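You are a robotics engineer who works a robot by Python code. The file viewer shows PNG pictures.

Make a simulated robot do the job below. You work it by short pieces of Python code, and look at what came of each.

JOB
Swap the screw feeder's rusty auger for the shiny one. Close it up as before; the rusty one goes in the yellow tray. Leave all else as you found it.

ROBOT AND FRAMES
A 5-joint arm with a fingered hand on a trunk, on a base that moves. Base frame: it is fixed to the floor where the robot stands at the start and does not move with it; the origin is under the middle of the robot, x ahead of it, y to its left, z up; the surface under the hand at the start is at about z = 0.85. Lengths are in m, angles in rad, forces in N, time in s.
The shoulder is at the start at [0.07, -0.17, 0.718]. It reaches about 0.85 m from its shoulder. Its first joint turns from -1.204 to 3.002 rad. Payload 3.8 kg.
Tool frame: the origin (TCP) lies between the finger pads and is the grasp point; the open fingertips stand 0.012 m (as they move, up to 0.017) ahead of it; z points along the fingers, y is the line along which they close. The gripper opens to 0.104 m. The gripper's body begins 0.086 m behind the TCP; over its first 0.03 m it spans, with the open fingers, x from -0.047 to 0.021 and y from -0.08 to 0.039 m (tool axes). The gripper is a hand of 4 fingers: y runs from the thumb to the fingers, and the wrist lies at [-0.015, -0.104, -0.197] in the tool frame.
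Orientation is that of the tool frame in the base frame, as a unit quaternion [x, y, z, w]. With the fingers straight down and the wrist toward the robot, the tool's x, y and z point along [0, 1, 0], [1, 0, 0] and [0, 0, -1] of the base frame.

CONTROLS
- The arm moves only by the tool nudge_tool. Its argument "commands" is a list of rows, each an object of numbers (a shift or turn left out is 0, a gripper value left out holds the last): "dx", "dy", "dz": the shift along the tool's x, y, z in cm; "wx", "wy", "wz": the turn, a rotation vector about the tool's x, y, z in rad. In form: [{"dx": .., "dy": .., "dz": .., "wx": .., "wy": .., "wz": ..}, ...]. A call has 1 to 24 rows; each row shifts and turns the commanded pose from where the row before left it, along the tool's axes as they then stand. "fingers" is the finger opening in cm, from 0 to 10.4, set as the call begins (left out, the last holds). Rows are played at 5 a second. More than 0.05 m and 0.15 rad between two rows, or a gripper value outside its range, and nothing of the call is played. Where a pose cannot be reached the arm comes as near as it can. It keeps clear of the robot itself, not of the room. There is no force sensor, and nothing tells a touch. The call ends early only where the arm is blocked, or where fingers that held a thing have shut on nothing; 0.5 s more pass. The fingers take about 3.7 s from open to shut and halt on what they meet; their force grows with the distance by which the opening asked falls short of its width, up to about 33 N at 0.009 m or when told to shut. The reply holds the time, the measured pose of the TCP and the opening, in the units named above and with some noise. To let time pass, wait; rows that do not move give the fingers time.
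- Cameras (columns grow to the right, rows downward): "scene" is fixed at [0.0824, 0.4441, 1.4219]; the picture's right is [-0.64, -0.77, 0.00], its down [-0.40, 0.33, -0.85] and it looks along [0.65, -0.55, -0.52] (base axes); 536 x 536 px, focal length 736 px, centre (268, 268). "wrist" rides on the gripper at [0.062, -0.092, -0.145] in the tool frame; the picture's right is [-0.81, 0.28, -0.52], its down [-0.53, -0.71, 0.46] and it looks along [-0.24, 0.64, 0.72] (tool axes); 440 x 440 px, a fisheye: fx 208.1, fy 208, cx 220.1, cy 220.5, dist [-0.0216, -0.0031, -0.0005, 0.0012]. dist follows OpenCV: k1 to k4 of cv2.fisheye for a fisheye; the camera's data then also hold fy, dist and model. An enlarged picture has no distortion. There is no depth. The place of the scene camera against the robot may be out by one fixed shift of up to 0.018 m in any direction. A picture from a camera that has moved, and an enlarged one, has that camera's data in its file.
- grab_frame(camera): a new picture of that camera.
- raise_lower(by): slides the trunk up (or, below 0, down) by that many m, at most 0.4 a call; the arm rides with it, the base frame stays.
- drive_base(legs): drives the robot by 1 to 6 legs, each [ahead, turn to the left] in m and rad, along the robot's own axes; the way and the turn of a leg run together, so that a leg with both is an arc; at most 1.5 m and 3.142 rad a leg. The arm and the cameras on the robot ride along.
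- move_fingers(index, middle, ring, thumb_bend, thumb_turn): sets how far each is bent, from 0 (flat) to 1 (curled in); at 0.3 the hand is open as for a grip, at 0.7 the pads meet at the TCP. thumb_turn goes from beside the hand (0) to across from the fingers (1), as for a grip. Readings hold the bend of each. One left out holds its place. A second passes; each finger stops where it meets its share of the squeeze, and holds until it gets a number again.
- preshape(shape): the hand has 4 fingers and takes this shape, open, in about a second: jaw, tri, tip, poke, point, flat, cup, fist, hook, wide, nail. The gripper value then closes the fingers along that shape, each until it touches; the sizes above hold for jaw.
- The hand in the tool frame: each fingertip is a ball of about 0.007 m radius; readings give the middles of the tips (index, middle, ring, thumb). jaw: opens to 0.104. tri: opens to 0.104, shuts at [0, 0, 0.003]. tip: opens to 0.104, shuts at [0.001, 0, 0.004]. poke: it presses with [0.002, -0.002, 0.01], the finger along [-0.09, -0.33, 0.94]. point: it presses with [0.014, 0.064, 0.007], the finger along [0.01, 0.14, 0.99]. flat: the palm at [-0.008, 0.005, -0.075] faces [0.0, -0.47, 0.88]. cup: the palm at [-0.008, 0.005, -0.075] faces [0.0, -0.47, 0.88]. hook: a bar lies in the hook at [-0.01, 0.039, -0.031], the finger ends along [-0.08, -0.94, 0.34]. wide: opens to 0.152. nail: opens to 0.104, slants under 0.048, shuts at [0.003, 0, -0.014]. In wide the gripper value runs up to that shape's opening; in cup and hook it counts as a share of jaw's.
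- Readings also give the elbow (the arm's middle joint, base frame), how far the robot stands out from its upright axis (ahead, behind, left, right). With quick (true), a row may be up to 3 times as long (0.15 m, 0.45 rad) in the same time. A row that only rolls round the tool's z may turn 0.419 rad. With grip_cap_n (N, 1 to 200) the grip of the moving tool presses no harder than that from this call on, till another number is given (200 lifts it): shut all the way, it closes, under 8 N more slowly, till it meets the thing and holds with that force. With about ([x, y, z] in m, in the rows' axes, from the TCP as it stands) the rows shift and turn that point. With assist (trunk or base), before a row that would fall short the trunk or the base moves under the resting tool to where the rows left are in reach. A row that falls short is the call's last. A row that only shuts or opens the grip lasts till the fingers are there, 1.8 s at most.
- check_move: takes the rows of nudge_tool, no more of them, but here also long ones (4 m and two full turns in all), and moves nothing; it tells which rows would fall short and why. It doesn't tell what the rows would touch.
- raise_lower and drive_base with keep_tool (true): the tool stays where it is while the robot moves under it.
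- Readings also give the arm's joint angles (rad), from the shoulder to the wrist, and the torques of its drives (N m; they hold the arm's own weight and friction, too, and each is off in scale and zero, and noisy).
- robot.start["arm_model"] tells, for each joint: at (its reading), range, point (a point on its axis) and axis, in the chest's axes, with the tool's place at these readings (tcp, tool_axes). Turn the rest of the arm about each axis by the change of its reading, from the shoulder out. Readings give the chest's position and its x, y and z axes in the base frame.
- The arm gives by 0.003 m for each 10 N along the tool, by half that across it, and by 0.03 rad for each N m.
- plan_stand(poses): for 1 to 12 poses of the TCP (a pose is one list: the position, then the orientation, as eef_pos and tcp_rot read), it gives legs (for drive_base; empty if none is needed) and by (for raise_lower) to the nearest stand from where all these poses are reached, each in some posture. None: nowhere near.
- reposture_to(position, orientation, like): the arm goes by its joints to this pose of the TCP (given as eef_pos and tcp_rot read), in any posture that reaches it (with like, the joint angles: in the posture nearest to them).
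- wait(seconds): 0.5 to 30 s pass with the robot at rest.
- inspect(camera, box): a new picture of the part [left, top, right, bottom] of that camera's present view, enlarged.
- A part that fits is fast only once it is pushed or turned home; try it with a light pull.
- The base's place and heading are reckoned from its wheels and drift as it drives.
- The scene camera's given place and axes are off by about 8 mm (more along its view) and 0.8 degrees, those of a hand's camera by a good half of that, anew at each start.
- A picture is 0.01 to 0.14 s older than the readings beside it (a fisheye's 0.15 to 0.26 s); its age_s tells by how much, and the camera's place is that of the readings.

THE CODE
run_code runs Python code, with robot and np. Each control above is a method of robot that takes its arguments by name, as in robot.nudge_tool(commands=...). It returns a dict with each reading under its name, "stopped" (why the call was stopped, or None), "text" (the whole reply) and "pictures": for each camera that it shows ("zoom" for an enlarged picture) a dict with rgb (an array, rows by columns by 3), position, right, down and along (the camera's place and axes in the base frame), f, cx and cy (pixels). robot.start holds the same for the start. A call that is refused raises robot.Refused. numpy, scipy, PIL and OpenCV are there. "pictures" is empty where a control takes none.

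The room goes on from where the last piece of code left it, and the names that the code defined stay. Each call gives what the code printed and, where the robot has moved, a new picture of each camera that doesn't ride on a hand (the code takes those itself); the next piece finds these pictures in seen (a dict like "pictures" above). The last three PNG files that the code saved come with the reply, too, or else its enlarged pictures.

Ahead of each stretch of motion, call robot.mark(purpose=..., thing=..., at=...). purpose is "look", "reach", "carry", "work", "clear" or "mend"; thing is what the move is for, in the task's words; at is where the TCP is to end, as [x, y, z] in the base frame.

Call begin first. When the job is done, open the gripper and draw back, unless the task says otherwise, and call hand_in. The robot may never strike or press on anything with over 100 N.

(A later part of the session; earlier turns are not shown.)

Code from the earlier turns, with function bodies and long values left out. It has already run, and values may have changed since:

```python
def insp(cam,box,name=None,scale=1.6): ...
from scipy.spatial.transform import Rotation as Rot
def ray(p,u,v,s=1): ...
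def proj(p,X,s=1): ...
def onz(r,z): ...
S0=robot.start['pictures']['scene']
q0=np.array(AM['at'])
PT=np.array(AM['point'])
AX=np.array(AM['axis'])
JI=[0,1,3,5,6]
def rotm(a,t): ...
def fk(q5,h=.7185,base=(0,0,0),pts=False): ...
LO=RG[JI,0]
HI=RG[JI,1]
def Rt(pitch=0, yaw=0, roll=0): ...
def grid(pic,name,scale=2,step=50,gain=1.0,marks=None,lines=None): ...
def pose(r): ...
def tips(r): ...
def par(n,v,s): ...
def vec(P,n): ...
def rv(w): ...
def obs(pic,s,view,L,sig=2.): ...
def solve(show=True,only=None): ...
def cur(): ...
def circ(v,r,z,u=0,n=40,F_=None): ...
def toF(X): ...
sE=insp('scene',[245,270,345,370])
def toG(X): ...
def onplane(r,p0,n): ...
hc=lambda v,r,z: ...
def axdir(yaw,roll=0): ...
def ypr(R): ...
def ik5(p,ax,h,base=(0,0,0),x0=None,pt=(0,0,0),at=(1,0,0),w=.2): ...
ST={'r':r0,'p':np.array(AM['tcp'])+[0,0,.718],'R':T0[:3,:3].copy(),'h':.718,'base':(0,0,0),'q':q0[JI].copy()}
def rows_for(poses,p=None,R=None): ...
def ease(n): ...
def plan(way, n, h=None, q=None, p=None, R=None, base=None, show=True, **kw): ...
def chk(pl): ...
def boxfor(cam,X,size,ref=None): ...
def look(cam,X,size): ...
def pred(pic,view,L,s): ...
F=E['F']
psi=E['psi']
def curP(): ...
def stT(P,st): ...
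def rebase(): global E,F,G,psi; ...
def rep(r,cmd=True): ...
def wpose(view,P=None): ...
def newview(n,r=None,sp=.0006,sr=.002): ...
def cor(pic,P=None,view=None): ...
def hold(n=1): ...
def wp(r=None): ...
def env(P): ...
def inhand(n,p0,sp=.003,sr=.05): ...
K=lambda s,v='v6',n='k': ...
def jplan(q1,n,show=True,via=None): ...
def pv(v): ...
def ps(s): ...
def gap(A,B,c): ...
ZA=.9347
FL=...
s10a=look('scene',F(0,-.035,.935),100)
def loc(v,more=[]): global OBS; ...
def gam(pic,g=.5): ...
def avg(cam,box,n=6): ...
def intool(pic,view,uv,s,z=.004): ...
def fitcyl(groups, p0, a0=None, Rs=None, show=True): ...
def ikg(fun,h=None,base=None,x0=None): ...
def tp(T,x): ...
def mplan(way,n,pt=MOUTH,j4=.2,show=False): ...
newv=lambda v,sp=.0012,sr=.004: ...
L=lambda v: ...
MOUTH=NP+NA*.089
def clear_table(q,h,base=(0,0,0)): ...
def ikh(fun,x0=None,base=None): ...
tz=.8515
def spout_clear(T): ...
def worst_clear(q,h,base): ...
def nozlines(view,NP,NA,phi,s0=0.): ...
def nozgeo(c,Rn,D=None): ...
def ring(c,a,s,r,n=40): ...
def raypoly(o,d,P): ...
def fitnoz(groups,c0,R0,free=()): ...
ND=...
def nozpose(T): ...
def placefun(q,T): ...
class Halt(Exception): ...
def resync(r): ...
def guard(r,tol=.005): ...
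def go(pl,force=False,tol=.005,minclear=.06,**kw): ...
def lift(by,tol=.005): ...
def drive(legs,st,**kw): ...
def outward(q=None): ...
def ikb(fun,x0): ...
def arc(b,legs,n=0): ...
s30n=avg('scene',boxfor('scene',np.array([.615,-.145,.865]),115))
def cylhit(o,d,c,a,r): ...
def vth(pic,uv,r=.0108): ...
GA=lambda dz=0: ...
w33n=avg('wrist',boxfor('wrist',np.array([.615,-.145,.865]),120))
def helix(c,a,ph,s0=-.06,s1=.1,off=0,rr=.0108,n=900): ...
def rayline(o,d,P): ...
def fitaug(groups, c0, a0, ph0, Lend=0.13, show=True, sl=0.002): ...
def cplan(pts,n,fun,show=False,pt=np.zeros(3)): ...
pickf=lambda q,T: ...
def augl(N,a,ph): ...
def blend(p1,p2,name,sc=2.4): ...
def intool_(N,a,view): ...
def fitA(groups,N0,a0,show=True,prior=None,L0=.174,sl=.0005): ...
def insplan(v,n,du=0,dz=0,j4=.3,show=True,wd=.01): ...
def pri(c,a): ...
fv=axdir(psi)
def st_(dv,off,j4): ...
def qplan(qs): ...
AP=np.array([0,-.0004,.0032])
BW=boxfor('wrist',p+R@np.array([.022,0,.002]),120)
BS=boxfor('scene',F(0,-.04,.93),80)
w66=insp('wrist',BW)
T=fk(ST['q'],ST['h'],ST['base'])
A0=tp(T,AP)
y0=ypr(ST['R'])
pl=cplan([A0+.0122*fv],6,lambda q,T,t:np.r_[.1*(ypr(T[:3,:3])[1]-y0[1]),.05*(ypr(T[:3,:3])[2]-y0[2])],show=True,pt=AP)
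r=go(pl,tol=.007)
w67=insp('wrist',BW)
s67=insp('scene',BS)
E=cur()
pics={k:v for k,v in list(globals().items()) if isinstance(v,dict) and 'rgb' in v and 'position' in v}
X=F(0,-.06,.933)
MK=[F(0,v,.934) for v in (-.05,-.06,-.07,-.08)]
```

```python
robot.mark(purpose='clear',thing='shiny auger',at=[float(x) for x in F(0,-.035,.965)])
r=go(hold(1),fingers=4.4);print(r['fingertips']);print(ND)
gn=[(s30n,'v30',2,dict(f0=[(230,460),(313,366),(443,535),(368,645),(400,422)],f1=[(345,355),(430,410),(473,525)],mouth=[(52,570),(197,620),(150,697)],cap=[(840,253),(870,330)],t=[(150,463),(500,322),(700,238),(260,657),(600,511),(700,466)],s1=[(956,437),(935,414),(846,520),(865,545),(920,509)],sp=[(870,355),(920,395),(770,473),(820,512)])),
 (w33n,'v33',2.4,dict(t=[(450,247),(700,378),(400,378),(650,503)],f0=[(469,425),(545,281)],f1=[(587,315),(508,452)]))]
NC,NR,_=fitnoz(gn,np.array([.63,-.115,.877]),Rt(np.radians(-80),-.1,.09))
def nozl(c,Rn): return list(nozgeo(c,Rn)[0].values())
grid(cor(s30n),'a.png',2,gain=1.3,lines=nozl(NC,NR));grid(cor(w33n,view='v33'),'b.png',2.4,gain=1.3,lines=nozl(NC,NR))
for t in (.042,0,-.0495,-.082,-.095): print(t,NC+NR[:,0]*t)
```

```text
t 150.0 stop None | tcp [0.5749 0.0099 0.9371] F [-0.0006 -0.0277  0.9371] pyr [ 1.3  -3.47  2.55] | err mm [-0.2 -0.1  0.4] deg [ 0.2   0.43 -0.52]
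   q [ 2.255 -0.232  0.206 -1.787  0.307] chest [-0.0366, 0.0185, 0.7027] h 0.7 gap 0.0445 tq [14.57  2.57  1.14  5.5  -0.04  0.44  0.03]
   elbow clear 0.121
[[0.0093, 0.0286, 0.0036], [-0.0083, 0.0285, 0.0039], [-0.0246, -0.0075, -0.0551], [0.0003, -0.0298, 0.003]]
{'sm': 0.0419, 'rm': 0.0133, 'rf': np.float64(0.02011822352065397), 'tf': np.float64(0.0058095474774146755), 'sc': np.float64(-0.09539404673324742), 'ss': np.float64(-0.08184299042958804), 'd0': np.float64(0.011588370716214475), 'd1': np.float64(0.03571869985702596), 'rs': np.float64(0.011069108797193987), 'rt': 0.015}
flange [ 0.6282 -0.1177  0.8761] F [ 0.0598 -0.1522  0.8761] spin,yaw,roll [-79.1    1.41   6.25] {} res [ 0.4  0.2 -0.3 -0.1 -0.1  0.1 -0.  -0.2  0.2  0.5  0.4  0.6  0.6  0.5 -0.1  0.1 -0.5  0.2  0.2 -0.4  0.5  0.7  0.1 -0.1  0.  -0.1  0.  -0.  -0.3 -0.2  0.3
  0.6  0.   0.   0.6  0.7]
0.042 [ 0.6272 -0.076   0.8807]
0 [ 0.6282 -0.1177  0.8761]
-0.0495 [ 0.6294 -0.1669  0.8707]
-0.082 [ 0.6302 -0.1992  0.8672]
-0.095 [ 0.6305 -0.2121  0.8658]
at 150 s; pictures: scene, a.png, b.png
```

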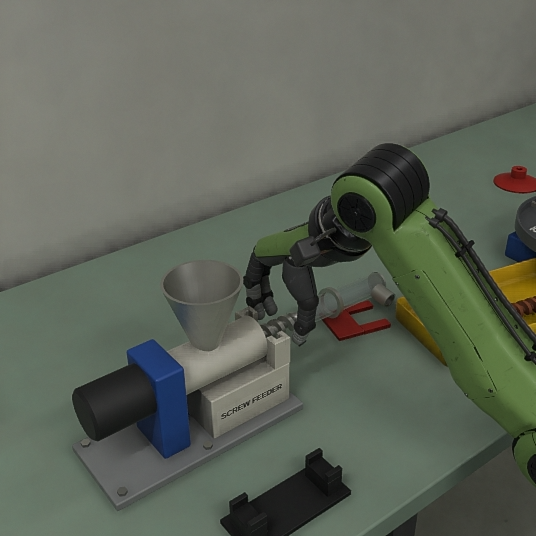

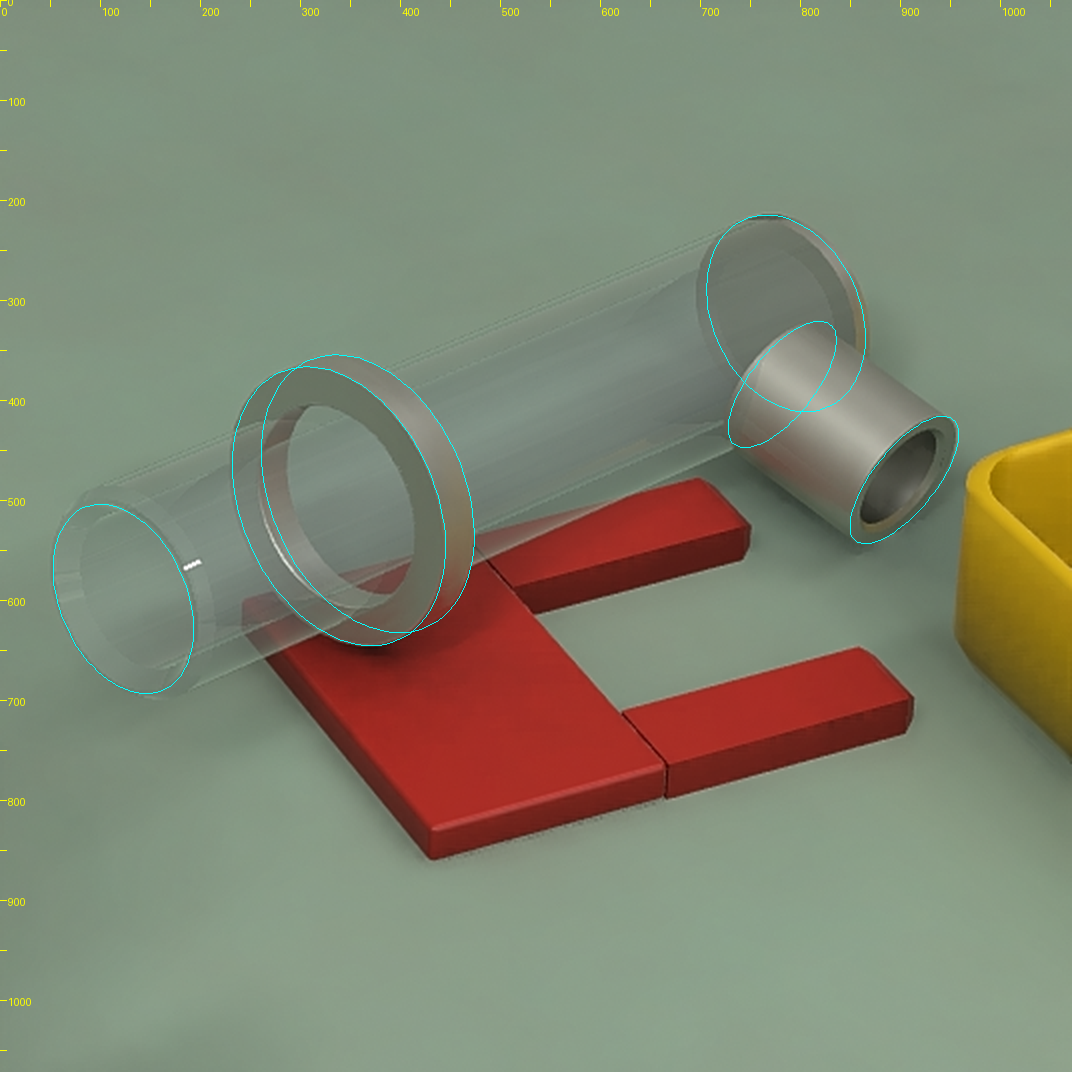

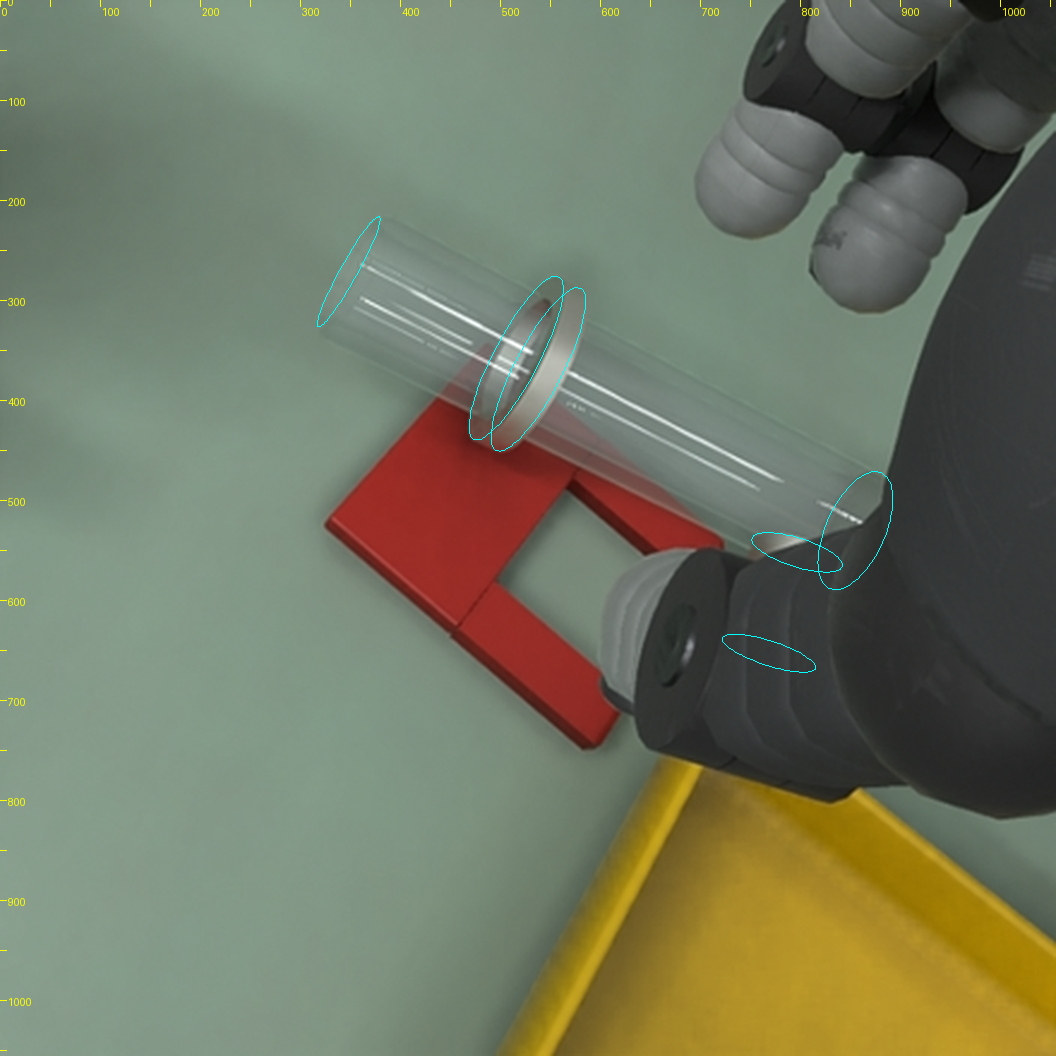

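```python
cs=cor(s30n);zt=tz+.0058
CP={k:onz(ray(cs,*uv,2),z) for k,uv,z in (('headnear',(432,828),zt),('headnear_b',(432,861),tz),('headfar',(242,601),zt),('mid_near',(666,764),zt),('mid_far',(474,545),zt),('legnear',(908,699),zt),('legnear_in',(860,647),zt),('legfar_in',(745,524),zt),('legfar',(700,478),zt))}
for k,v in CP.items(): print(k,v)
cw=cor(w33n,view='v33');print([onz(ray(cw,*uv,2.4),zt) for uv in ((328,520),(487,342),(455,627),(592,741))])
d=CP['headfar']-CP['headnear'];print(np.linalg.norm(d),np.degrees(np.arctan2(d[1],d[0])));d=CP['headnear']-CP['legnear'];print(np.linalg.norm(d),np.degrees(np.arctan2(-d[0],d[1])))
for rho in (30,45,60,75,90):
  for j2 in (-.25,0,.3,.6):
    best=None
    for x0 in (np.r_[2.2,j2,.3,-1.8,.9,.7,-.05,-.2,.6],np.r_[1.5,j2,1.0,-1.5,1.2,1.1,-.05,-.2,.3],np.r_[1.0,j2,1.0,-.6,1.2,1.25,-.1,-.1,.2]):
        q,h,b,f=ikb(lambda q,T,h,b:np.r_[T[:3,3]-F(0,0,1.0),.2*Rot.from_matrix(T[:3,:3]@Rt(0,psi,np.radians(rho)).T).as_rotvec(),.05*(q[1]-j2),.002*(q[2]-x0[2]),max(0,.08-clear_table(q,h,b)),max(0,b[0]-.03)],x0)
        print(rho,b.round(3),q.round(2),round(h,3),np.abs(f[:6]).max().round(4),'clr %.3f'%clear_table(q,h,b))
```

```text
headnear [ 0.5853 -0.0939  0.8573]
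headnear_b [ 0.5853 -0.0943  0.8515]
headfar [ 0.6395 -0.111   0.8573]
mid_near [ 0.5744 -0.1277  0.8573]
mid_far [ 0.6276 -0.1451  0.8573]
legnear [ 0.5627 -0.1634  0.8573]
legnear_in [ 0.5751 -0.1676  0.8573]
legfar_in [ 0.6058 -0.1776  0.8573]
legfar [ 0.6179 -0.1813  0.8573]
[array([ 0.5846, -0.0957,  0.8573]), array([ 0.6401, -0.1134,  0.8573]), array([ 0.5741, -0.1291,  0.8573]), array([ 0.563 , -0.165 ,  0.8573])]
0.0568329062696462 -17.496879578249143
0.07306430009359768 -18.00543787246542
30 [ 0.005 -0.281  0.465] [ 2.19 -0.25  0.3  -1.68  0.97] 0.745 0.0 clr 0.084
30 [-0.146 -0.167  0.228] [ 1.32 -0.25  1.   -1.52  0.68] 1.045 0.0 clr 0.168
30 [-0.134 -0.135  0.18 ] [ 0.78 -0.25  1.   -1.01  0.52] 1.34 0.0 clr 0.295
30 [-0.055 -0.177  0.53 ] [ 2.24 -0.    0.3  -1.73  0.76] 0.714 0.0 clr 0.099
30 [-0.166 -0.242  0.53 ] [ 1.32  0.    1.   -1.51  0.76] 1.048 0.0 clr 0.163
30 [-0.145 -0.23   0.53 ] [ 0.76  0.    1.   -0.95  0.76] 1.366 0.0 clr 0.300
30 [-0.164 -0.092  0.631] [ 2.14  0.3   0.3  -1.62  0.54] 0.774 0.0 clr 0.156
30 [-0.166 -0.322  0.875] [ 1.4   0.3   1.   -1.6   0.84] 1.001 0.0 clr 0.135
30 [-0.135 -0.356  0.951] [ 0.71  0.3   1.   -0.95  1.08] 1.373 0.0 clr 0.302
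30 [-0.23  -0.023  0.773] [ 2.1   0.6   0.3  -1.56  0.36] 0.831 0.0 clr 0.193
30 [-0.163 -0.321  1.13 ] [ 1.57  0.6   1.   -1.76  0.77] 0.911 0.0 clr 0.098
30 [-0.066 -0.519  1.427] [ 0.62  0.6   1.   -1.03  1.46] 1.366 0.0 clr 0.304
45 [-0.015 -0.387  0.559] [ 2.07 -0.25  0.3  -1.39  1.17] 0.766 0.0 clr 0.084
45 [-0.123 -0.316  0.409] [ 1.28 -0.25  1.   -1.32  0.94] 1.03 0.0 clr 0.136
45 [-0.117 -0.304  0.395] [ 0.85 -0.25  1.   -0.9   0.83] 1.272 0.0 clr 0.247
45 [-0.057 -0.323  0.698] [ 2.16  0.    0.3  -1.49  1.03] 0.716 0.0 clr 0.080
45 [-0.133 -0.386  0.698] [ 1.29  0.    1.   -1.32  1.03] 1.03 0.0 clr 0.129
45 [-0.121 -0.376  0.698] [ 0.83  0.    1.   -0.86  1.03] 1.292 0.0 clr 0.249
45 [-0.109 -0.184  0.789] [ 2.29  0.3   0.3  -1.61  0.79] 0.675 0.0 clr 0.087
45 [-0.121 -0.451  1.026] [ 1.41  0.3   1.   -1.45  1.09] 0.959 0.0 clr 0.091
45 [-0.107 -0.463  1.057] [ 0.75  0.3   1.   -0.82  1.3 ] 1.32 0.0 clr 0.258
45 [-0.18  -0.066  0.87 ] [ 2.32  0.6   0.3  -1.62  0.54] 0.717 0.0 clr 0.125
45 [-0.121 -0.49   1.315] [ 1.52  0.6   0.94 -1.5   1.06] 0.909 0.0 clr 0.080
45 [-0.072 -0.505  1.403] [ 0.45  0.6   1.   -0.67  1.69] 1.404 0.0 clr 0.278
60 [-0.034 -0.46   0.607] [ 1.96 -0.25  0.3  -1.09  1.34] 0.781 0.0 clr 0.080
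60 [-0.1   -0.414  0.526] [ 1.23 -0.25  1.   -1.08  1.14] 1.018 0.0 clr 0.105
60 [-0.095 -0.415  0.531] [ 0.93 -0.25  1.   -0.79  1.07] 1.182 0.0 clr 0.181
60 [-0.077 -0.446  0.799] [ 1.99 -0.    0.3  -1.13  1.24] 0.754 0.0 clr 0.080
60 [-0.105 -0.475  0.799] [ 1.26 -0.    1.   -1.1   1.24] 1.005 0.0 clr 0.090
60 [-0.1   -0.47   0.799] [ 0.91  0.    1.   -0.75  1.24] 1.207 0.0 clr 0.184
60 [-0.124 -0.387  0.99 ] [ 2.11  0.3   0.3  -1.24  1.07] 0.708 0.0 clr 0.080
60 [-0.096 -0.553  1.124] [ 1.27  0.3   0.99 -1.11  1.33] 0.995 0.0 clr 0.080
60 [-0.091 -0.513  1.101] [ 0.73  0.3   1.   -0.61  1.48] 1.284 0.0 clr 0.217
60 [-0.163 -0.17   1.031] [ 2.4   0.6   0.3  -1.49  0.76] 0.651 0.0 clr 0.081
60 [-0.085 -0.623  1.438] [ 1.38  0.6   0.86 -1.11  1.36] 0.953 0.0 clr 0.080
60 [-0.105 -0.412  1.273] [ 0.29  0.6   1.   -0.27  1.87] 1.425 0.0 clr 0.235
75 [-0.063 -0.506  0.621] [ 1.81 -0.25  0.3  -0.74  1.47] 0.814 0.0 clr 0.080
75 [-0.081 -0.476  0.606] [ 1.08 -0.25  1.   -0.73  1.29] 1.051 0.0 clr 0.095
75 [-0.071 -0.478  0.617] [ 0.95 -0.25  1.   -0.6   1.26] 1.125 0.0 clr 0.126
75 [-0.094 -0.528  0.852] [ 1.82  0.    0.3  -0.75  1.41] 0.804 0.0 clr 0.080
75 [-0.091 -0.525  0.852] [ 1.08 -0.    1.   -0.72  1.41] 1.058 0.0 clr 0.089
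75 [-0.081 -0.514  0.852] [ 0.89  0.    1.   -0.53  1.41] 1.166 0.0 clr 0.138
75 [-0.121 -0.55   1.122] [ 1.86  0.3   0.3  -0.78  1.32] 0.786 0.0 clr 0.080
75 [-0.096 -0.598  1.154] [ 1.17  0.3   0.9  -0.73  1.53] 1.024 0.0 clr 0.080
75 [-0.089 -0.513  1.092] [ 0.67  0.3   1.   -0.34  1.65] 1.267 0.0 clr 0.182
75 [-0.152 -0.529  1.356] [ 2.    0.6   0.28 -0.86  1.17] 0.749 0.0 clr 0.080
75 [-0.081 -0.672  1.465] [ 1.22  0.6   0.8  -0.72  1.61] 0.997 0.0 clr 0.080
75 [-0.128 -0.423  1.222] [ 0.36  0.6   1.   -0.11  1.98] 1.346 0.0 clr 0.186
90 [-0.089 -0.526  0.619] [ 1.63 -0.25  0.3  -0.35  1.58] 0.866 0.0 clr 0.080
90 [-0.052 -0.506  0.669] [ 0.92 -0.25  1.   -0.36  1.42] 1.089 0.0 clr 0.082
90 [-0.054 -0.507  0.667] [ 0.93 -0.25  0.99 -0.37  1.42] 1.083 0.0 clr 0.080
90 [-0.109 -0.566  0.869] [ 1.63  0.    0.3  -0.35  1.57] 0.866 0.0 clr 0.080
90 [-0.077 -0.528  0.869] [ 0.91 -0.    1.   -0.34  1.57] 1.104 0.0 clr 0.084
90 [-0.075 -0.525  0.869] [ 0.89 -0.    1.   -0.32  1.57] 1.117 0.0 clr 0.089
90 [-0.119 -0.619  1.168] [ 1.63  0.3   0.3  -0.36  1.55] 0.865 0.0 clr 0.080
90 [-0.108 -0.583  1.127] [ 1.02  0.3   0.87 -0.35  1.73] 1.061 0.0 clr 0.080
90 [-0.102 -0.513  1.071] [ 0.72  0.3   1.   -0.17  1.79] 1.189 0.0 clr 0.120
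90 [-0.114 -0.671  1.468] [ 1.64  0.6   0.3  -0.36  1.53] 0.864 0.0 clr 0.080
90 [-0.114 -0.639  1.402] [ 1.04  0.6   0.79 -0.34  1.86] 1.037 0.0 clr 0.080
90 [-0.155 -0.408  1.156] [0.45 0.6  1.   0.05 2.11] 1.262 0.0 clr 0.134
at 150 s; pictures: none, as the robot has not moved
```

```python
print(LO,HI,MOUTH)
print(ST['r']['text'])
from PIL import Image
ps=robot.grab_frame(camera='scene')['pictures']['scene'];pw_=robot.grab_frame(camera='wrist')['pictures']['wrist']
Image.fromarray(ps['rgb']).resize((1072,1072),Image.LANCZOS).save('a.png');Image.fromarray(pw_['rgb']).resize((1056,1056),Image.LANCZOS).save('b.png')
```

```text
[-1.1519 -0.4014  0.0349 -2.0071 -3.002 ] [2.9671 2.5656 2.5133 2.0071 3.002 ] [0.0889 0.0006 0.0009]
time_s: 150.0
eef_pos: [0.5772, 0.0063, 0.9371]
tcp_rot: [0.729, 0.684, 0.024, -0.007]
finger_gap: 0.0445
shape: tri
bend: [0.53, 0.53, 0.95, 0.53, 1.0]
fingertips: [[0.0093, 0.0286, 0.0036], [-0.0083, 0.0285, 0.0039], [-0.0246, -0.0075, -0.0551], [0.0003, -0.0298, 0.003]]
joint angles: [2.255, -0.232, 0.0, 0.206, 0.0, -1.787, 0.307]
joint torques: [14.57, 2.57, 1.14, 5.5, -0.04, 0.44, 0.03]
elbow: [0.2686, -0.0733, 0.9346]
joints allow a turn about the tool's z of: [0.0, 0.0]
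trunk travel left (down, up): [-0.154, 0.786]
robot x, y, heading: [-0.0402, 0.0149, -0.001]
stands out: [0.677, 0.272, 0.309, 0.309]
chest position: [-0.0366, 0.0185, 0.7027]
chest axes: [[1.0, -0.0026, -0.0001], [0.0026, 1.0, 0.0001], [0.0001, -0.0001, 1.0]]
at 150 s; pictures: a.png, b.png
```

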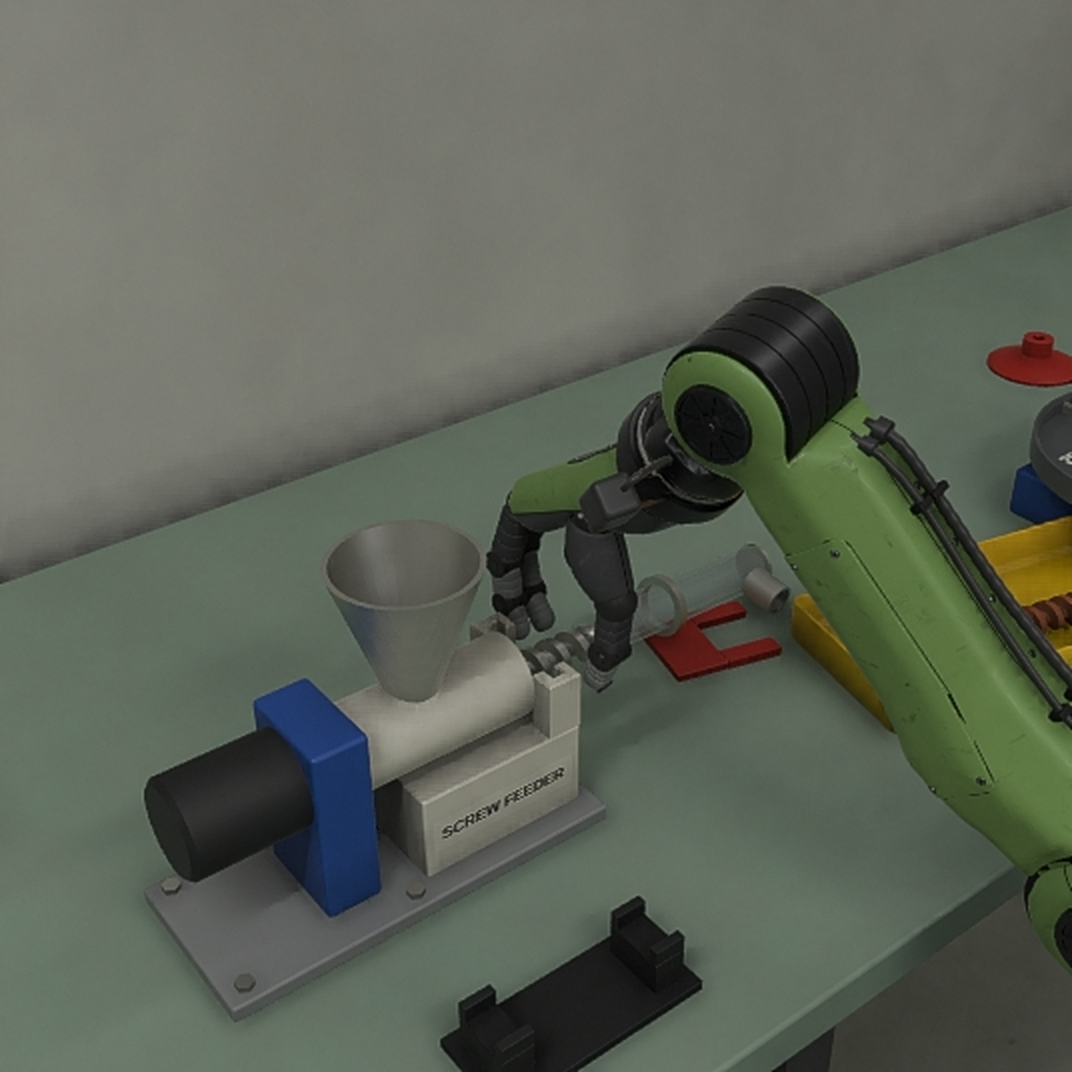

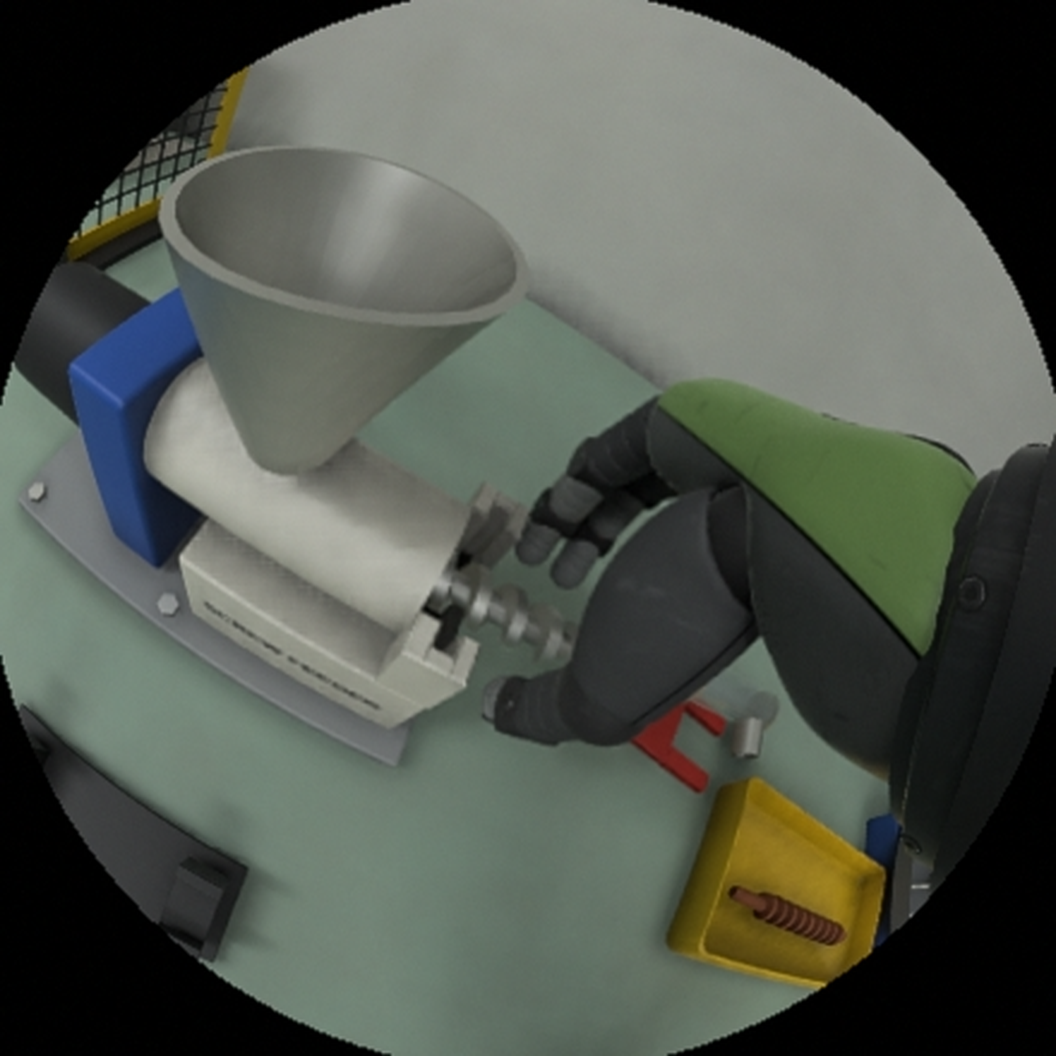

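```python
np.set_printoptions(precision=4,suppress=True,linewidth=160)
print([ (j,PT[j],AX[j]) for j in JI],q0)
T,P=fk([1.57,0,.2,-1.77,0],1.0,(0,0,0),pts=True);print(T,P,np.degrees(ypr(T[:3,:3])))
GS=.0495
gp=NC-GS*NR[:,0];print('grip pt',gp)
def base_for(bx,v=.010-GS,dpsi=0):
    # base whose arm plane holds the seated grip point
    X=F(0,v,ZA);th=psi+dpsi;off=fk([1.57,0,.2,-1.77,0],1.0,(0,0,0))[1,3]
    by=X[1]-(off+np.sin(th)*(X[0]-bx))/np.cos(th);return np.array([bx,by,th])
AP=np.array([0,0,.0035])
for bx in(-.02,-.04,-.06,-.08):
    b=base_for(bx);print('base',b)
    for pit in(-10,-20,-28):
      for roll in (0,6.25):
        q,h,f=ikh(lambda q,T:np.r_[tp(T,AP)-gp,.2*(ypr(T[:3,:3])-np.radians([pit,1.4,roll]))],x0=[1.7,.25,.4,-1.9,-.25,.95],base=b)
        print('  pick',pit,roll,q,'h %.3f'%h,'err %.4f'%np.abs(f).max(),'tab %.3f'%clear_table(q,h,b))
```

```text
[(0, array([ 0.07  , -0.1003,  0.0001]), array([ 0.    , -1.    ,  0.0001])), (1, array([ 0.07  , -0.1695,  0.0001]), array([ 0.6015, -0.0001, -0.7989])), (3, array([ 0.3224, -0.1415,  0.2273]), array([ 0.0659, -0.9966,  0.0497])), (5, array([ 0.4847, -0.1191,  0.4606]), array([ 0.0659, -0.9966,  0.0497])), (6, array([ 0.5178, -0.1191,  0.4166]), array([ 0.6018, -0.0001, -0.7986]))] [ 2.2162 -0.0825  0.      0.421   0.     -1.9914  0.0824]
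[[ 0.      0.7986 -0.6018  0.6579]
 [ 1.     -0.0001 -0.0001 -0.1545]
 [-0.0002 -0.6018 -0.7986  0.8361]
 [ 0.      0.      0.      1.    ]] [array([ 0.07  , -0.1003,  1.0001]), array([ 0.07  , -0.1695,  1.0001]), array([ 0.4095, -0.1695,  1.0295]), array([ 0.6933, -0.1695,  1.0565]), array([ 0.6932, -0.1695,  1.0014])] [-37.      -0.0017  -0.0088]
grip pt [ 0.6294 -0.1669  0.8707]
base [-0.02    0.1863 -0.0562]
  pick -10 0 [ 2.0459  0.258   0.0449 -1.6235 -0.3298] h 0.800 err 0.0061 tab 0.130
  pick -10 6.25 [ 2.0519  0.2614  0.0449 -1.6376 -0.2845] h 0.797 err 0.0229 tab 0.129
  pick -20 0 [ 1.8887  0.2591  0.0449 -1.638  -0.3361] h 0.895 err 0.0034 tab 0.168
  pick -20 6.25 [ 1.9076  0.262   0.0449 -1.6609 -0.3066] h 0.884 err 0.0222 tab 0.164
  pick -28 0 [ 1.6987  0.2527  0.0449 -1.5785 -0.3322] h 1.008 err 0.0045 tab 0.223
  pick -28 6.25 [ 1.7648  0.2574  0.0449 -1.6399 -0.3176] h 0.968 err 0.0227 tab 0.203
base [-0.04    0.1875 -0.0562]
  pick -10 0 [ 1.9785  0.2509  0.0449 -1.5538 -0.3224] h 0.836 err 0.0092 tab 0.151
  pick -10 6.25 [ 1.9887  0.2536  0.0449 -1.5694 -0.2766] h 0.831 err 0.0260 tab 0.149
  pick -20 0 [ 1.798   0.2491  0.0449 -1.5402 -0.3256] h 0.947 err 0.0081 tab 0.198
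  pick -20 6.25 [ 1.8321  0.2518  0.0449 -1.5737 -0.296 ] h 0.927 err 0.0265 tab 0.189
  pick -28 0 [ 1.6132  0.2396  0.0636 -1.4794 -0.3176] h 1.054 err 0.0103 tab 0.246
  pick -28 6.25 [ 1.6954  0.2455  0.0449 -1.5421 -0.3035] h 1.009 err 0.0276 tab 0.228
base [-0.06    0.1886 -0.0562]
  pick -10 0 [ 1.9027  0.243   0.0449 -1.4741 -0.3128] h 0.878 err 0.0126 tab 0.173
  pick -10 6.25 [ 1.9195  0.2452  0.0449 -1.4932 -0.2666] h 0.868 err 0.0292 tab 0.169
  pick -20 0 [ 1.7003  0.2373  0.0449 -1.4253 -0.3112] h 1.004 err 0.0133 tab 0.227
  pick -20 6.25 [ 1.7547  0.2408  0.0449 -1.477  -0.2822] h 0.971 err 0.0308 tab 0.214
  pick -28 0 [ 1.5608  0.2288  0.114  -1.4349 -0.3053] h 1.071 err 0.0153 tab 0.246
  pick -28 6.25 [ 1.6475  0.2349  0.0449 -1.4553 -0.2886] h 1.038 err 0.0317 tab 0.242
base [-0.08    0.1897 -0.0562]
  pick -10 0 [ 1.8159  0.2339  0.0449 -1.3799 -0.3005] h 0.927 err 0.0163 tab 0.195
  pick -10 6.25 [ 1.8435  0.2359  0.0449 -1.4066 -0.2541] h 0.911 err 0.0326 tab 0.189
  pick -20 0 [ 1.6284  0.2261  0.0499 -1.324  -0.2969] h 1.045 err 0.0178 tab 0.243
  pick -20 6.25 [ 1.6879  0.2298  0.0449 -1.3798 -0.2662] h 1.010 err 0.0347 tab 0.230
  pick -28 0 [ 1.5345  0.2205  0.1394 -1.388  -0.2966] h 1.079 err 0.0233 tab 0.245
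  pick -28 6.25 [ 1.6087  0.2251  0.068  -1.3965 -0.2738] h 1.054 err 0.0351 tab 0.245
at 150 s; pictures: none, as the robot has not moved
```

```python
for bx in(-.01,.0,.015,.03):
    b=base_for(bx);print('base',b)
    for pit in(-10,-18,-26):
        q,h,f=ikh(lambda q,T:np.r_[tp(T,AP)-gp,.2*(ypr(T[:3,:3])[:2]-np.radians([pit,1.4])),.05*(q[2]-.15)],x0=[1.7,.25,.4,-1.9,-.25,.95],base=b)
        print('  pick',pit,'roll %.1f'%np.degrees(ypr(fk(q,h,b)[:3,:3])[2]),q,'h %.3f'%h,'err %.4f'%np.abs(f).max(),'tab %.3f'%clear_table(q,h,b))
    for h in (.85,.95,1.05,1.15):
        q=np.array([1.5,0,.9,-2,0]);s=''
        for pit in(-30,-20,-10,0,20,40,55,65,75):
            q,f=ikg(lambda q,T:np.r_[tp(T,AP)-F(0,.01-GS,ZA),.2*(ypr(T[:3,:3])-[np.radians(pit),psi,0])],h,b,q)
            s+=' | %d: J1 %.2f J4 %.2f J6 %.2f e%.0f c%.0f'%(pit,q[0],q[2],q[3],np.abs(f).max()*1e3,clear_table(q,h,b)*1e3)
        print('   h',h,s)
```

```text
base [-0.01    0.1858 -0.0562]
  pick -10 roll -2.5 [ 2.0352  0.2555  0.15   -1.7117 -0.3472] h 0.778 err 0.0000 tab 0.103
  pick -18 roll -1.3 [ 1.9223  0.2587  0.15   -1.7406 -0.3423] h 0.846 err 0.0000 tab 0.130
  pick -26 roll -0.8 [ 1.7695  0.2576  0.15   -1.7272 -0.3394] h 0.936 err 0.0000 tab 0.171
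   h 0.85  | -30: J1 2.07 J4 0.04 J6 -2.00 e6 c174 | -20: J1 2.09 J4 0.04 J6 -1.94 e20 c179 | -10: J1 2.11 J4 0.04 J6 -1.87 e38 c182 | 0: J1 2.12 J4 0.04 J6 -1.80 e57 c185 | 20: J1 2.14 J4 0.04 J6 -1.67 e96 c190 | 40: J1 2.15 J4 0.04 J6 -1.53 e136 c193 | 55: J1 2.15 J4 0.04 J6 -1.42 e165 c194 | 65: J1 2.15 J4 0.04 J6 -1.34 e185 c193 | 75: J1 2.14 J4 0.04 J6 -1.25 e203 c192
   h 0.95  | -30: J1 1.90 J4 0.04 J6 -1.95 e24 c219 | -20: J1 1.92 J4 0.04 J6 -1.88 e42 c223 | -10: J1 1.93 J4 0.04 J6 -1.81 e61 c226 | 0: J1 1.94 J4 0.04 J6 -1.75 e81 c228 | 20: J1 1.96 J4 0.04 J6 -1.61 e120 c232 | 40: J1 1.97 J4 0.04 J6 -1.47 e160 c234 | 55: J1 1.97 J4 0.04 J6 -1.35 e189 c233 | 65: J1 1.96 J4 0.04 J6 -1.26 e208 c232 | 75: J1 1.95 J4 0.04 J6 -1.17 e225 c230
   h 1.05  | -30: J1 1.58 J4 0.37 J6 -2.00 e41 c228 | -20: J1 1.35 J4 0.87 J6 -2.00 e69 c153 | -10: J1 0.96 J4 1.68 J6 -2.00 e37 c35 | 0: J1 0.89 J4 1.86 J6 -2.00 e22 c33 | 20: J1 0.75 J4 2.12 J6 -1.88 e0 c46 | 40: J1 0.50 J4 2.29 J6 -1.44 e0 c75 | 55: J1 0.31 J4 2.30 J6 -1.00 e0 c79 | 65: J1 0.20 J4 2.26 J6 -0.68 e0 c63 | 75: J1 0.13 J4 2.18 J6 -0.35 e0 c34
   h 1.15  | -30: J1 1.11 J4 1.00 J6 -2.00 e39 c174 | -20: J1 0.88 J4 1.49 J6 -2.00 e22 c112 | -10: J1 0.79 J4 1.71 J6 -2.00 e7 c97 | 0: J1 0.71 J4 1.87 J6 -1.93 e0 c93 | 20: J1 0.48 J4 2.11 J6 -1.59 e0 c111 | 40: J1 0.23 J4 2.19 J6 -1.08 e0 c124 | 55: J1 0.08 J4 2.15 J6 -0.62 e0 c104 | 65: J1 0.02 J4 2.06 J6 -0.30 e0 c74 | 75: J1 -0.00 J4 1.95 J6 0.01 e0 c36
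base [ 0.      0.1852 -0.0562]
  pick -10 roll -2.0 [ 2.0649  0.2587  0.15   -1.7432 -0.3463] h 0.763 err 0.0000 tab 0.094
  pick -18 roll -0.7 [ 1.9582  0.2626  0.15   -1.7787 -0.3424] h 0.827 err 0.0000 tab 0.118
  pick -26 roll 0.0 [ 1.8203  0.2629  0.15   -1.781  -0.3416] h 0.907 err 0.0000 tab 0.154
   h 0.85  | -30: J1 2.08 J4 0.04 J6 -2.00 e16 c169 | -20: J1 2.10 J4 0.04 J6 -1.96 e24 c174 | -10: J1 2.11 J4 0.04 J6 -1.90 e42 c178 | 0: J1 2.12 J4 0.04 J6 -1.83 e61 c181 | 20: J1 2.15 J4 0.04 J6 -1.69 e100 c186 | 40: J1 2.16 J4 0.04 J6 -1.56 e140 c189 | 55: J1 2.16 J4 0.04 J6 -1.45 e169 c190 | 65: J1 2.16 J4 0.04 J6 -1.37 e189 c190 | 75: J1 2.16 J4 0.04 J6 -1.29 e208 c189
   h 0.95  | -30: J1 1.91 J4 0.04 J6 -1.97 e29 c215 | -20: J1 1.92 J4 0.04 J6 -1.90 e47 c219 | -10: J1 1.94 J4 0.04 J6 -1.84 e66 c222 | 0: J1 1.95 J4 0.04 J6 -1.77 e85 c225 | 20: J1 1.97 J4 0.04 J6 -1.64 e124 c229 | 40: J1 1.97 J4 0.04 J6 -1.50 e164 c231 | 55: J1 1.98 J4 0.04 J6 -1.38 e194 c231 | 65: J1 1.97 J4 0.04 J6 -1.30 e213 c230 | 75: J1 1.96 J4 0.04 J6 -1.21 e231 c229
   h 1.05  | -30: J1 1.60 J4 0.31 J6 -2.00 e45 c234 | -20: J1 1.42 J4 0.71 J6 -2.00 e74 c178 | -10: J1 0.92 J4 1.75 J6 -2.00 e41 c23 | 0: J1 0.86 J4 1.92 J6 -2.00 e27 c25 | 20: J1 0.74 J4 2.16 J6 -1.90 e0 c39 | 40: J1 0.48 J4 2.32 J6 -1.46 e0 c71 | 55: J1 0.29 J4 2.34 J6 -1.02 e0 c78 | 65: J1 0.18 J4 2.29 J6 -0.69 e0 c63 | 75: J1 0.10 J4 2.21 J6 -0.36 e0 c34
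   h 1.15  | -30: J1 1.09 J4 1.03 J6 -2.00 e47 c168 | -20: J1 0.84 J4 1.56 J6 -2.00 e25 c101 | -10: J1 0.76 J4 1.76 J6 -2.00 e11 c88 | 0: J1 0.69 J4 1.91 J6 -1.96 e0 c86 | 20: J1 0.46 J4 2.15 J6 -1.61 e0 c107 | 40: J1 0.21 J4 2.23 J6 -1.10 e0 c122 | 55: J1 0.06 J4 2.18 J6 -0.63 e0 c103 | 65: J1 -0.01 J4 2.10 J6 -0.31 e0 c74 | 75: J1 -0.03 J4 1.98 J6 0.01 e0 c36
base [ 0.015   0.1844 -0.0562]
  pick -10 roll -1.2 [ 2.1072  0.2635  0.15   -1.7881 -0.3445] h 0.742 err 0.0000 tab 0.081
  pick -18 roll 0.2 [ 2.0078  0.2682  0.15   -1.8313 -0.3419] h 0.800 err 0.0000 tab 0.101
  pick -26 roll 1.1 [ 1.8852  0.2701  0.15   -1.8499 -0.3435] h 0.870 err 0.0000 tab 0.131
   h 0.85  | -30: J1 2.08 J4 0.04 J6 -2.00 e30 c162 | -20: J1 2.10 J4 0.04 J6 -2.00 e29 c167 | -10: J1 2.12 J4 0.04 J6 -1.93 e48 c171 | 0: J1 2.13 J4 0.04 J6 -1.87 e66 c174 | 20: J1 2.16 J4 0.04 J6 -1.73 e105 c180 | 40: J1 2.17 J4 0.04 J6 -1.60 e145 c184 | 55: J1 2.18 J4 0.04 J6 -1.50 e175 c185 | 65: J1 2.18 J4 0.04 J6 -1.42 e195 c185 | 75: J1 2.18 J4 0.04 J6 -1.34 e214 c185
   h 0.95  | -30: J1 1.91 J4 0.04 J6 -2.00 e38 c209 | -20: J1 1.93 J4 0.04 J6 -1.94 e53 c213 | -10: J1 1.94 J4 0.04 J6 -1.87 e72 c216 | 0: J1 1.95 J4 0.04 J6 -1.81 e91 c219 | 20: J1 1.97 J4 0.04 J6 -1.68 e131 c224 | 40: J1 1.99 J4 0.04 J6 -1.54 e171 c226 | 55: J1 1.99 J4 0.04 J6 -1.43 e201 c227 | 65: J1 1.99 J4 0.04 J6 -1.35 e220 c227 | 75: J1 1.98 J4 0.04 J6 -1.27 e239 c226
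   h 1.05  | -30: J1 1.64 J4 0.23 J6 -2.00 e51 c243 | -20: J1 1.52 J4 0.52 J6 -2.00 e78 c209 | -10: J1 0.86 J4 1.85 J6 -2.00 e49 c11 | 0: J1 0.81 J4 2.00 J6 -2.00 e34 c16 | 20: J1 0.72 J4 2.22 J6 -1.95 e0 c29 | 40: J1 0.46 J4 2.38 J6 -1.50 e0 c66 | 55: J1 0.25 J4 2.39 J6 -1.04 e0 c76 | 65: J1 0.14 J4 2.35 J6 -0.71 e0 c62 | 75: J1 0.06 J4 2.26 J6 -0.37 e0 c34
   h 1.15  | -30: J1 1.01 J4 1.16 J6 -2.00 e57 c145 | -20: J1 0.78 J4 1.66 J6 -2.00 e29 c84 | -10: J1 0.71 J4 1.84 J6 -2.00 e17 c76 | 0: J1 0.66 J4 1.98 J6 -1.99 e0 c75 | 20: J1 0.43 J4 2.20 J6 -1.64 e0 c100 | 40: J1 0.17 J4 2.28 J6 -1.11 e0 c120 | 55: J1 0.01 J4 2.23 J6 -0.64 e0 c103 | 65: J1 -0.05 J4 2.14 J6 -0.31 e0 c74 | 75: J1 -0.08 J4 2.02 J6 0.01 e0 c36
base [ 0.03    0.1835 -0.0562]
  pick -10 roll -0.5 [ 2.1471  0.2681  0.15   -1.8305 -0.3424] h 0.723 err 0.0000 tab 0.068
  pick -18 roll 1.0 [ 2.0536  0.2735  0.15   -1.88   -0.3409] h 0.777 err 0.0000 tab 0.086
  pick -26 roll 2.1 [ 1.9417  0.2766  0.15   -1.9101 -0.3442] h 0.839 err 0.0000 tab 0.111
   h 0.85  | -30: J1 2.08 J4 0.04 J6 -2.00 e45 c154 | -20: J1 2.11 J4 0.04 J6 -2.00 e43 c160 | -10: J1 2.13 J4 0.04 J6 -1.97 e54 c164 | 0: J1 2.14 J4 0.04 J6 -1.90 e72 c168 | 20: J1 2.17 J4 0.04 J6 -1.77 e111 c173 | 40: J1 2.19 J4 0.04 J6 -1.64 e151 c177 | 55: J1 2.20 J4 0.04 J6 -1.54 e181 c179 | 65: J1 2.20 J4 0.04 J6 -1.47 e201 c180 | 75: J1 2.20 J4 0.04 J6 -1.39 e221 c180
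   h 0.95  | -30: J1 1.91 J4 0.04 J6 -2.00 e53 c203 | -20: J1 1.93 J4 0.04 J6 -1.98 e60 c208 | -10: J1 1.95 J4 0.04 J6 -1.91 e78 c211 | 0: J1 1.96 J4 0.04 J6 -1.85 e97 c214 | 20: J1 1.98 J4 0.04 J6 -1.72 e137 c218 | 40: J1 2.00 J4 0.04 J6 -1.58 e177 c221 | 55: J1 2.00 J4 0.04 J6 -1.48 e207 c222 | 65: J1 2.00 J4 0.04 J6 -1.40 e227 c222 | 75: J1 2.00 J4 0.04 J6 -1.32 e246 c222
   h 1.05  | -30: J1 1.73 J4 0.04 J6 -1.93 e57 c259 | -20: J1 1.74 J4 0.04 J6 -1.87 e76 c262 | -10: J1 1.75 J4 0.04 J6 -1.80 e95 c265 | 0: J1 1.76 J4 0.04 J6 -1.74 e115 c267 | 20: J1 1.78 J4 0.04 J6 -1.60 e155 c271 | 40: J1 1.79 J4 0.04 J6 -1.46 e195 c272 | 55: J1 1.79 J4 0.04 J6 -1.35 e224 c272 | 65: J1 1.78 J4 0.04 J6 -1.26 e242 c271 | 75: J1 1.77 J4 0.04 J6 -1.15 e259 c268
   h 1.15  | -30: J1 0.87 J4 1.42 J6 -2.00 e56 c104 | -20: J1 0.72 J4 1.76 J6 -2.00 e37 c70 | -10: J1 0.66 J4 1.92 J6 -2.00 e23 c65 | 0: J1 0.62 J4 2.04 J6 -2.00 e5 c66 | 20: J1 0.40 J4 2.26 J6 -1.67 e0 c94 | 40: J1 0.14 J4 2.33 J6 -1.13 e0 c118 | 55: J1 -0.03 J4 2.27 J6 -0.64 e0 c103 | 65: J1 -0.09 J4 2.19 J6 -0.31 e0 c74 | 75: J1 -0.12 J4 2.07 J6 0.01 e0 c36
at 150 s; pictures: none, as the robot has not moved
```

```python
b8=np.array(ST['base']);print(b8,{k:round(E[k],4) for k in ['gx','gy','gpsi','gw','gl','gt','gs','gc','gsw','gsi','gv0','gv1']})
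for pit in(-15,-20,-23,-26):
  for j4 in (.15,.3):
    q,h,f=ikh(lambda q,T:np.r_[tp(T,AP)-gp,.2*(ypr(T[:3,:3])[0]-np.radians(pit)),.2*(T[:3,1]@NR[:,0]),.05*(q[2]-j4)],x0=[1.7,.05,.4,-1.9,-.05,.95],base=b8)
    T=fk(q,h,b8);print('pick',np.degrees(ypr(T[:3,:3])),q,'h %.3f'%h,'err %.4f'%np.abs(f).max(),'tab %.3f'%clear_table(q,h,b8),'axis in tool',T[:3,:3].T@NR[:,0],'spout',T[:3,:3].T@NR[:,2])
q,h,f=ikh(lambda q,T:np.r_[tp(T,AP)-gp,.2*(ypr(T[:3,:3])[0]-np.radians(-22)),.2*(T[:3,1]@NR[:,0]),.05*(q[2]-.25)],x0=[1.7,.05,.4,-1.9,-.05,.95],base=b8)
Tp=fk(q,h,b8);RIN=Tp[:3,:3].T@NR
for bx,by in((-.02,.2),(0,.2),(0.02,.2),(0,.24)):
  for th in (-.2,-.15,-.056,.04,.1):
    b=np.array([bx,by,th]);s=''
    q,h,f=ikh(lambda q,T:np.r_[tp(T,AP)-F(0,-.10,ZA),.2*(ypr(T[:3,:3]@RIN)-[0,psi,0])],x0=[0,.2,2,-.4,0,1.2],base=b)
    print(b,q,'h %.3f e %.4f'%(h,np.abs(f).max()),np.degrees(ypr(fk(q,h,b)[:3,:3])))
```

```text
[-0.038   0.0198 -0.0002] {'gx': np.float64(0.4363), 'gy': np.float64(0.1269), 'gpsi': np.float64(-0.0557), 'gw': np.float64(0.025), 'gl': np.float64(0.0599), 'gt': np.float64(0.856), 'gs': np.float64(0.8749), 'gc': np.float64(0.8838), 'gsw': np.float64(0.0169), 'gsi': np.float64(0.0117), 'gv0': np.float64(0.0363), 'gv1': np.float64(0.054)}
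pick [-15.       3.4344  -1.2716] [ 1.9998  0.0483  0.15   -1.7652 -0.1123] h 0.794 err 0.0000 tab 0.109 axis in tool [ 0.9908  0.     -0.1354] spout [ 0.0593 -0.8989  0.4341]
pick [-15.       3.4972  -1.5067] [ 1.9293  0.0473  0.3    -1.8445 -0.1139] h 0.795 err 0.0000 tab 0.088 axis in tool [ 0.9902 -0.     -0.1396] spout [ 0.0612 -0.8989  0.4339]
pick [-20.       4.093   -1.0904] [ 1.9295  0.0479  0.15   -1.7823 -0.1219] h 0.836 err 0.0000 tab 0.126 axis in tool [ 0.9907  0.     -0.1359] spout [ 0.07   -0.857   0.5106]
pick [-20.       4.1763  -1.32  ] [ 1.8587  0.0469  0.3    -1.8611 -0.1236] h 0.838 err 0.0000 tab 0.106 axis in tool [ 0.9901 -0.     -0.1401] spout [ 0.0722 -0.857   0.5102]
pick [-23.       4.478   -0.9473] [ 1.881   0.0476  0.15   -1.7862 -0.1276] h 0.866 err 0.0000 tab 0.138 axis in tool [ 0.9907 -0.     -0.136 ] spout [ 0.0761 -0.8286  0.5546]
pick [-23.       4.5732  -1.1723] [ 1.8099  0.0466  0.3    -1.8647 -0.1292] h 0.867 err 0.0000 tab 0.119 axis in tool [ 0.9901 -0.     -0.1402] spout [ 0.0785 -0.8286  0.5542]
pick [-26.       4.8565  -0.7861] [ 1.8255  0.0472  0.15   -1.7832 -0.1331] h 0.899 err 0.0000 tab 0.153 axis in tool [ 0.9907 -0.     -0.1362] spout [ 0.0821 -0.798   0.5971]
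pick [-26.       4.9632  -1.0054] [ 1.7539  0.0462  0.3    -1.8611 -0.1348] h 0.901 err 0.0000 tab 0.134 axis in tool [ 0.9901  0.     -0.1404] spout [ 0.0846 -0.798   0.5967]
[-0.02  0.2  -0.2 ] [ 0.7262 -0.0534  2.2007 -1.2833 -0.1159] h 0.920 e 0.0000 [57.2206 -9.9165 -4.3361]
[-0.02  0.2  -0.15] [ 0.4269  0.0502  2.2192 -1.0022 -0.0301] h 1.018 e 0.0000 [57.2206 -9.9165 -4.3361]
[-0.02   0.2   -0.056] [ 0.4905  0.2691  2.295  -1.1545  0.1615] h 0.981 e 0.0000 [57.2206 -9.9165 -4.3361]
[-0.02  0.2   0.04] [ 0.4406  0.5309  2.3505 -1.1975  0.4012] h 0.975 e 0.0000 [57.2206 -9.9165 -4.3361]
[-0.02  0.2   0.1 ] [ 0.3879  0.7276  2.3822 -1.2189  0.5895] h 0.970 e 0.0000 [57.2206 -9.9165 -4.3361]
[ 0.   0.2 -0.2] [ 1.0739 -0.0354  2.1554 -1.5853 -0.0928] h 0.807 e 0.0005 [ 57.2193 -10.0712  -4.3374]
[ 0.    0.2  -0.15] [ 0.3227  0.0704  2.2713 -0.9504 -0.0089] h 1.042 e 0.0000 [57.2206 -9.9165 -4.3361]
[ 0.     0.2   -0.056] [ 0.4371  0.3044  2.3653 -1.1736  0.1999] h 0.988 e 0.0000 [57.2206 -9.9165 -4.3361]
[0.   0.2  0.04] [ 0.3961  0.5869  2.4212 -1.2305  0.462 ] h 0.976 e 0.0000 [57.2206 -9.9165 -4.3361]
[0.  0.2 0.1] [ 0.3417  0.8055  2.4525 -1.2559  0.6737] h 0.970 e 0.0000 [57.2206 -9.9165 -4.3361]
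[ 0.02  0.2  -0.2 ] [ 1.0618 -0.0282  2.231  -1.6488 -0.0898] h 0.811 e 0.0018 [ 57.2171 -10.4272  -4.3422]
[ 0.02  0.2  -0.15] [ 0.2578  0.0946  2.3326 -0.947   0.0158] h 1.051 e 0.0000 [57.2206 -9.9165 -4.3361]
[ 0.02   0.2   -0.056] [ 0.3894  0.3453  2.4345 -1.1977  0.2435] h 0.991 e 0.0000 [57.2206 -9.9165 -4.3361]
[0.02 0.2  0.04] [ 0.3535  0.6522  2.4908 -1.2654  0.5318] h 0.977 e 0.0000 [57.2206 -9.9165 -4.3361]
[0.02 0.2  0.1 ] [ 0.2816  0.9066  2.5033 -1.2654  0.785 ] h 0.972 e 0.0044 [56.9793 -9.5188 -4.3202]
[ 0.    0.24 -0.2 ] [ 0.0294  0.0789  1.6914 -0.0738  0.0056] h 1.280 e 0.0057 [ 57.3672 -11.5718  -4.201 ]
[ 0.    0.24 -0.15] [ 0.1439  0.2423  2.1176 -0.6194  0.1645] h 1.124 e 0.0000 [57.2206 -9.9165 -4.3361]
[ 0.     0.24  -0.056] [ 0.2673  0.5261  2.2952 -0.9472  0.4312] h 1.032 e 0.0000 [57.2206 -9.9165 -4.3361]
[0.   0.24 0.04] [ 0.2502  0.8778  2.3697 -1.0693  0.7683] h 0.992 e 0.0000 [57.2206 -9.9165 -4.3361]
[0.   0.24 0.1 ] [ 0.1775  1.2162  2.4035 -1.1177  1.1066] h 0.965 e 0.0000 [57.2206 -9.9165 -4.3361]
at 150 s; pictures: none, as the robot has not moved
```

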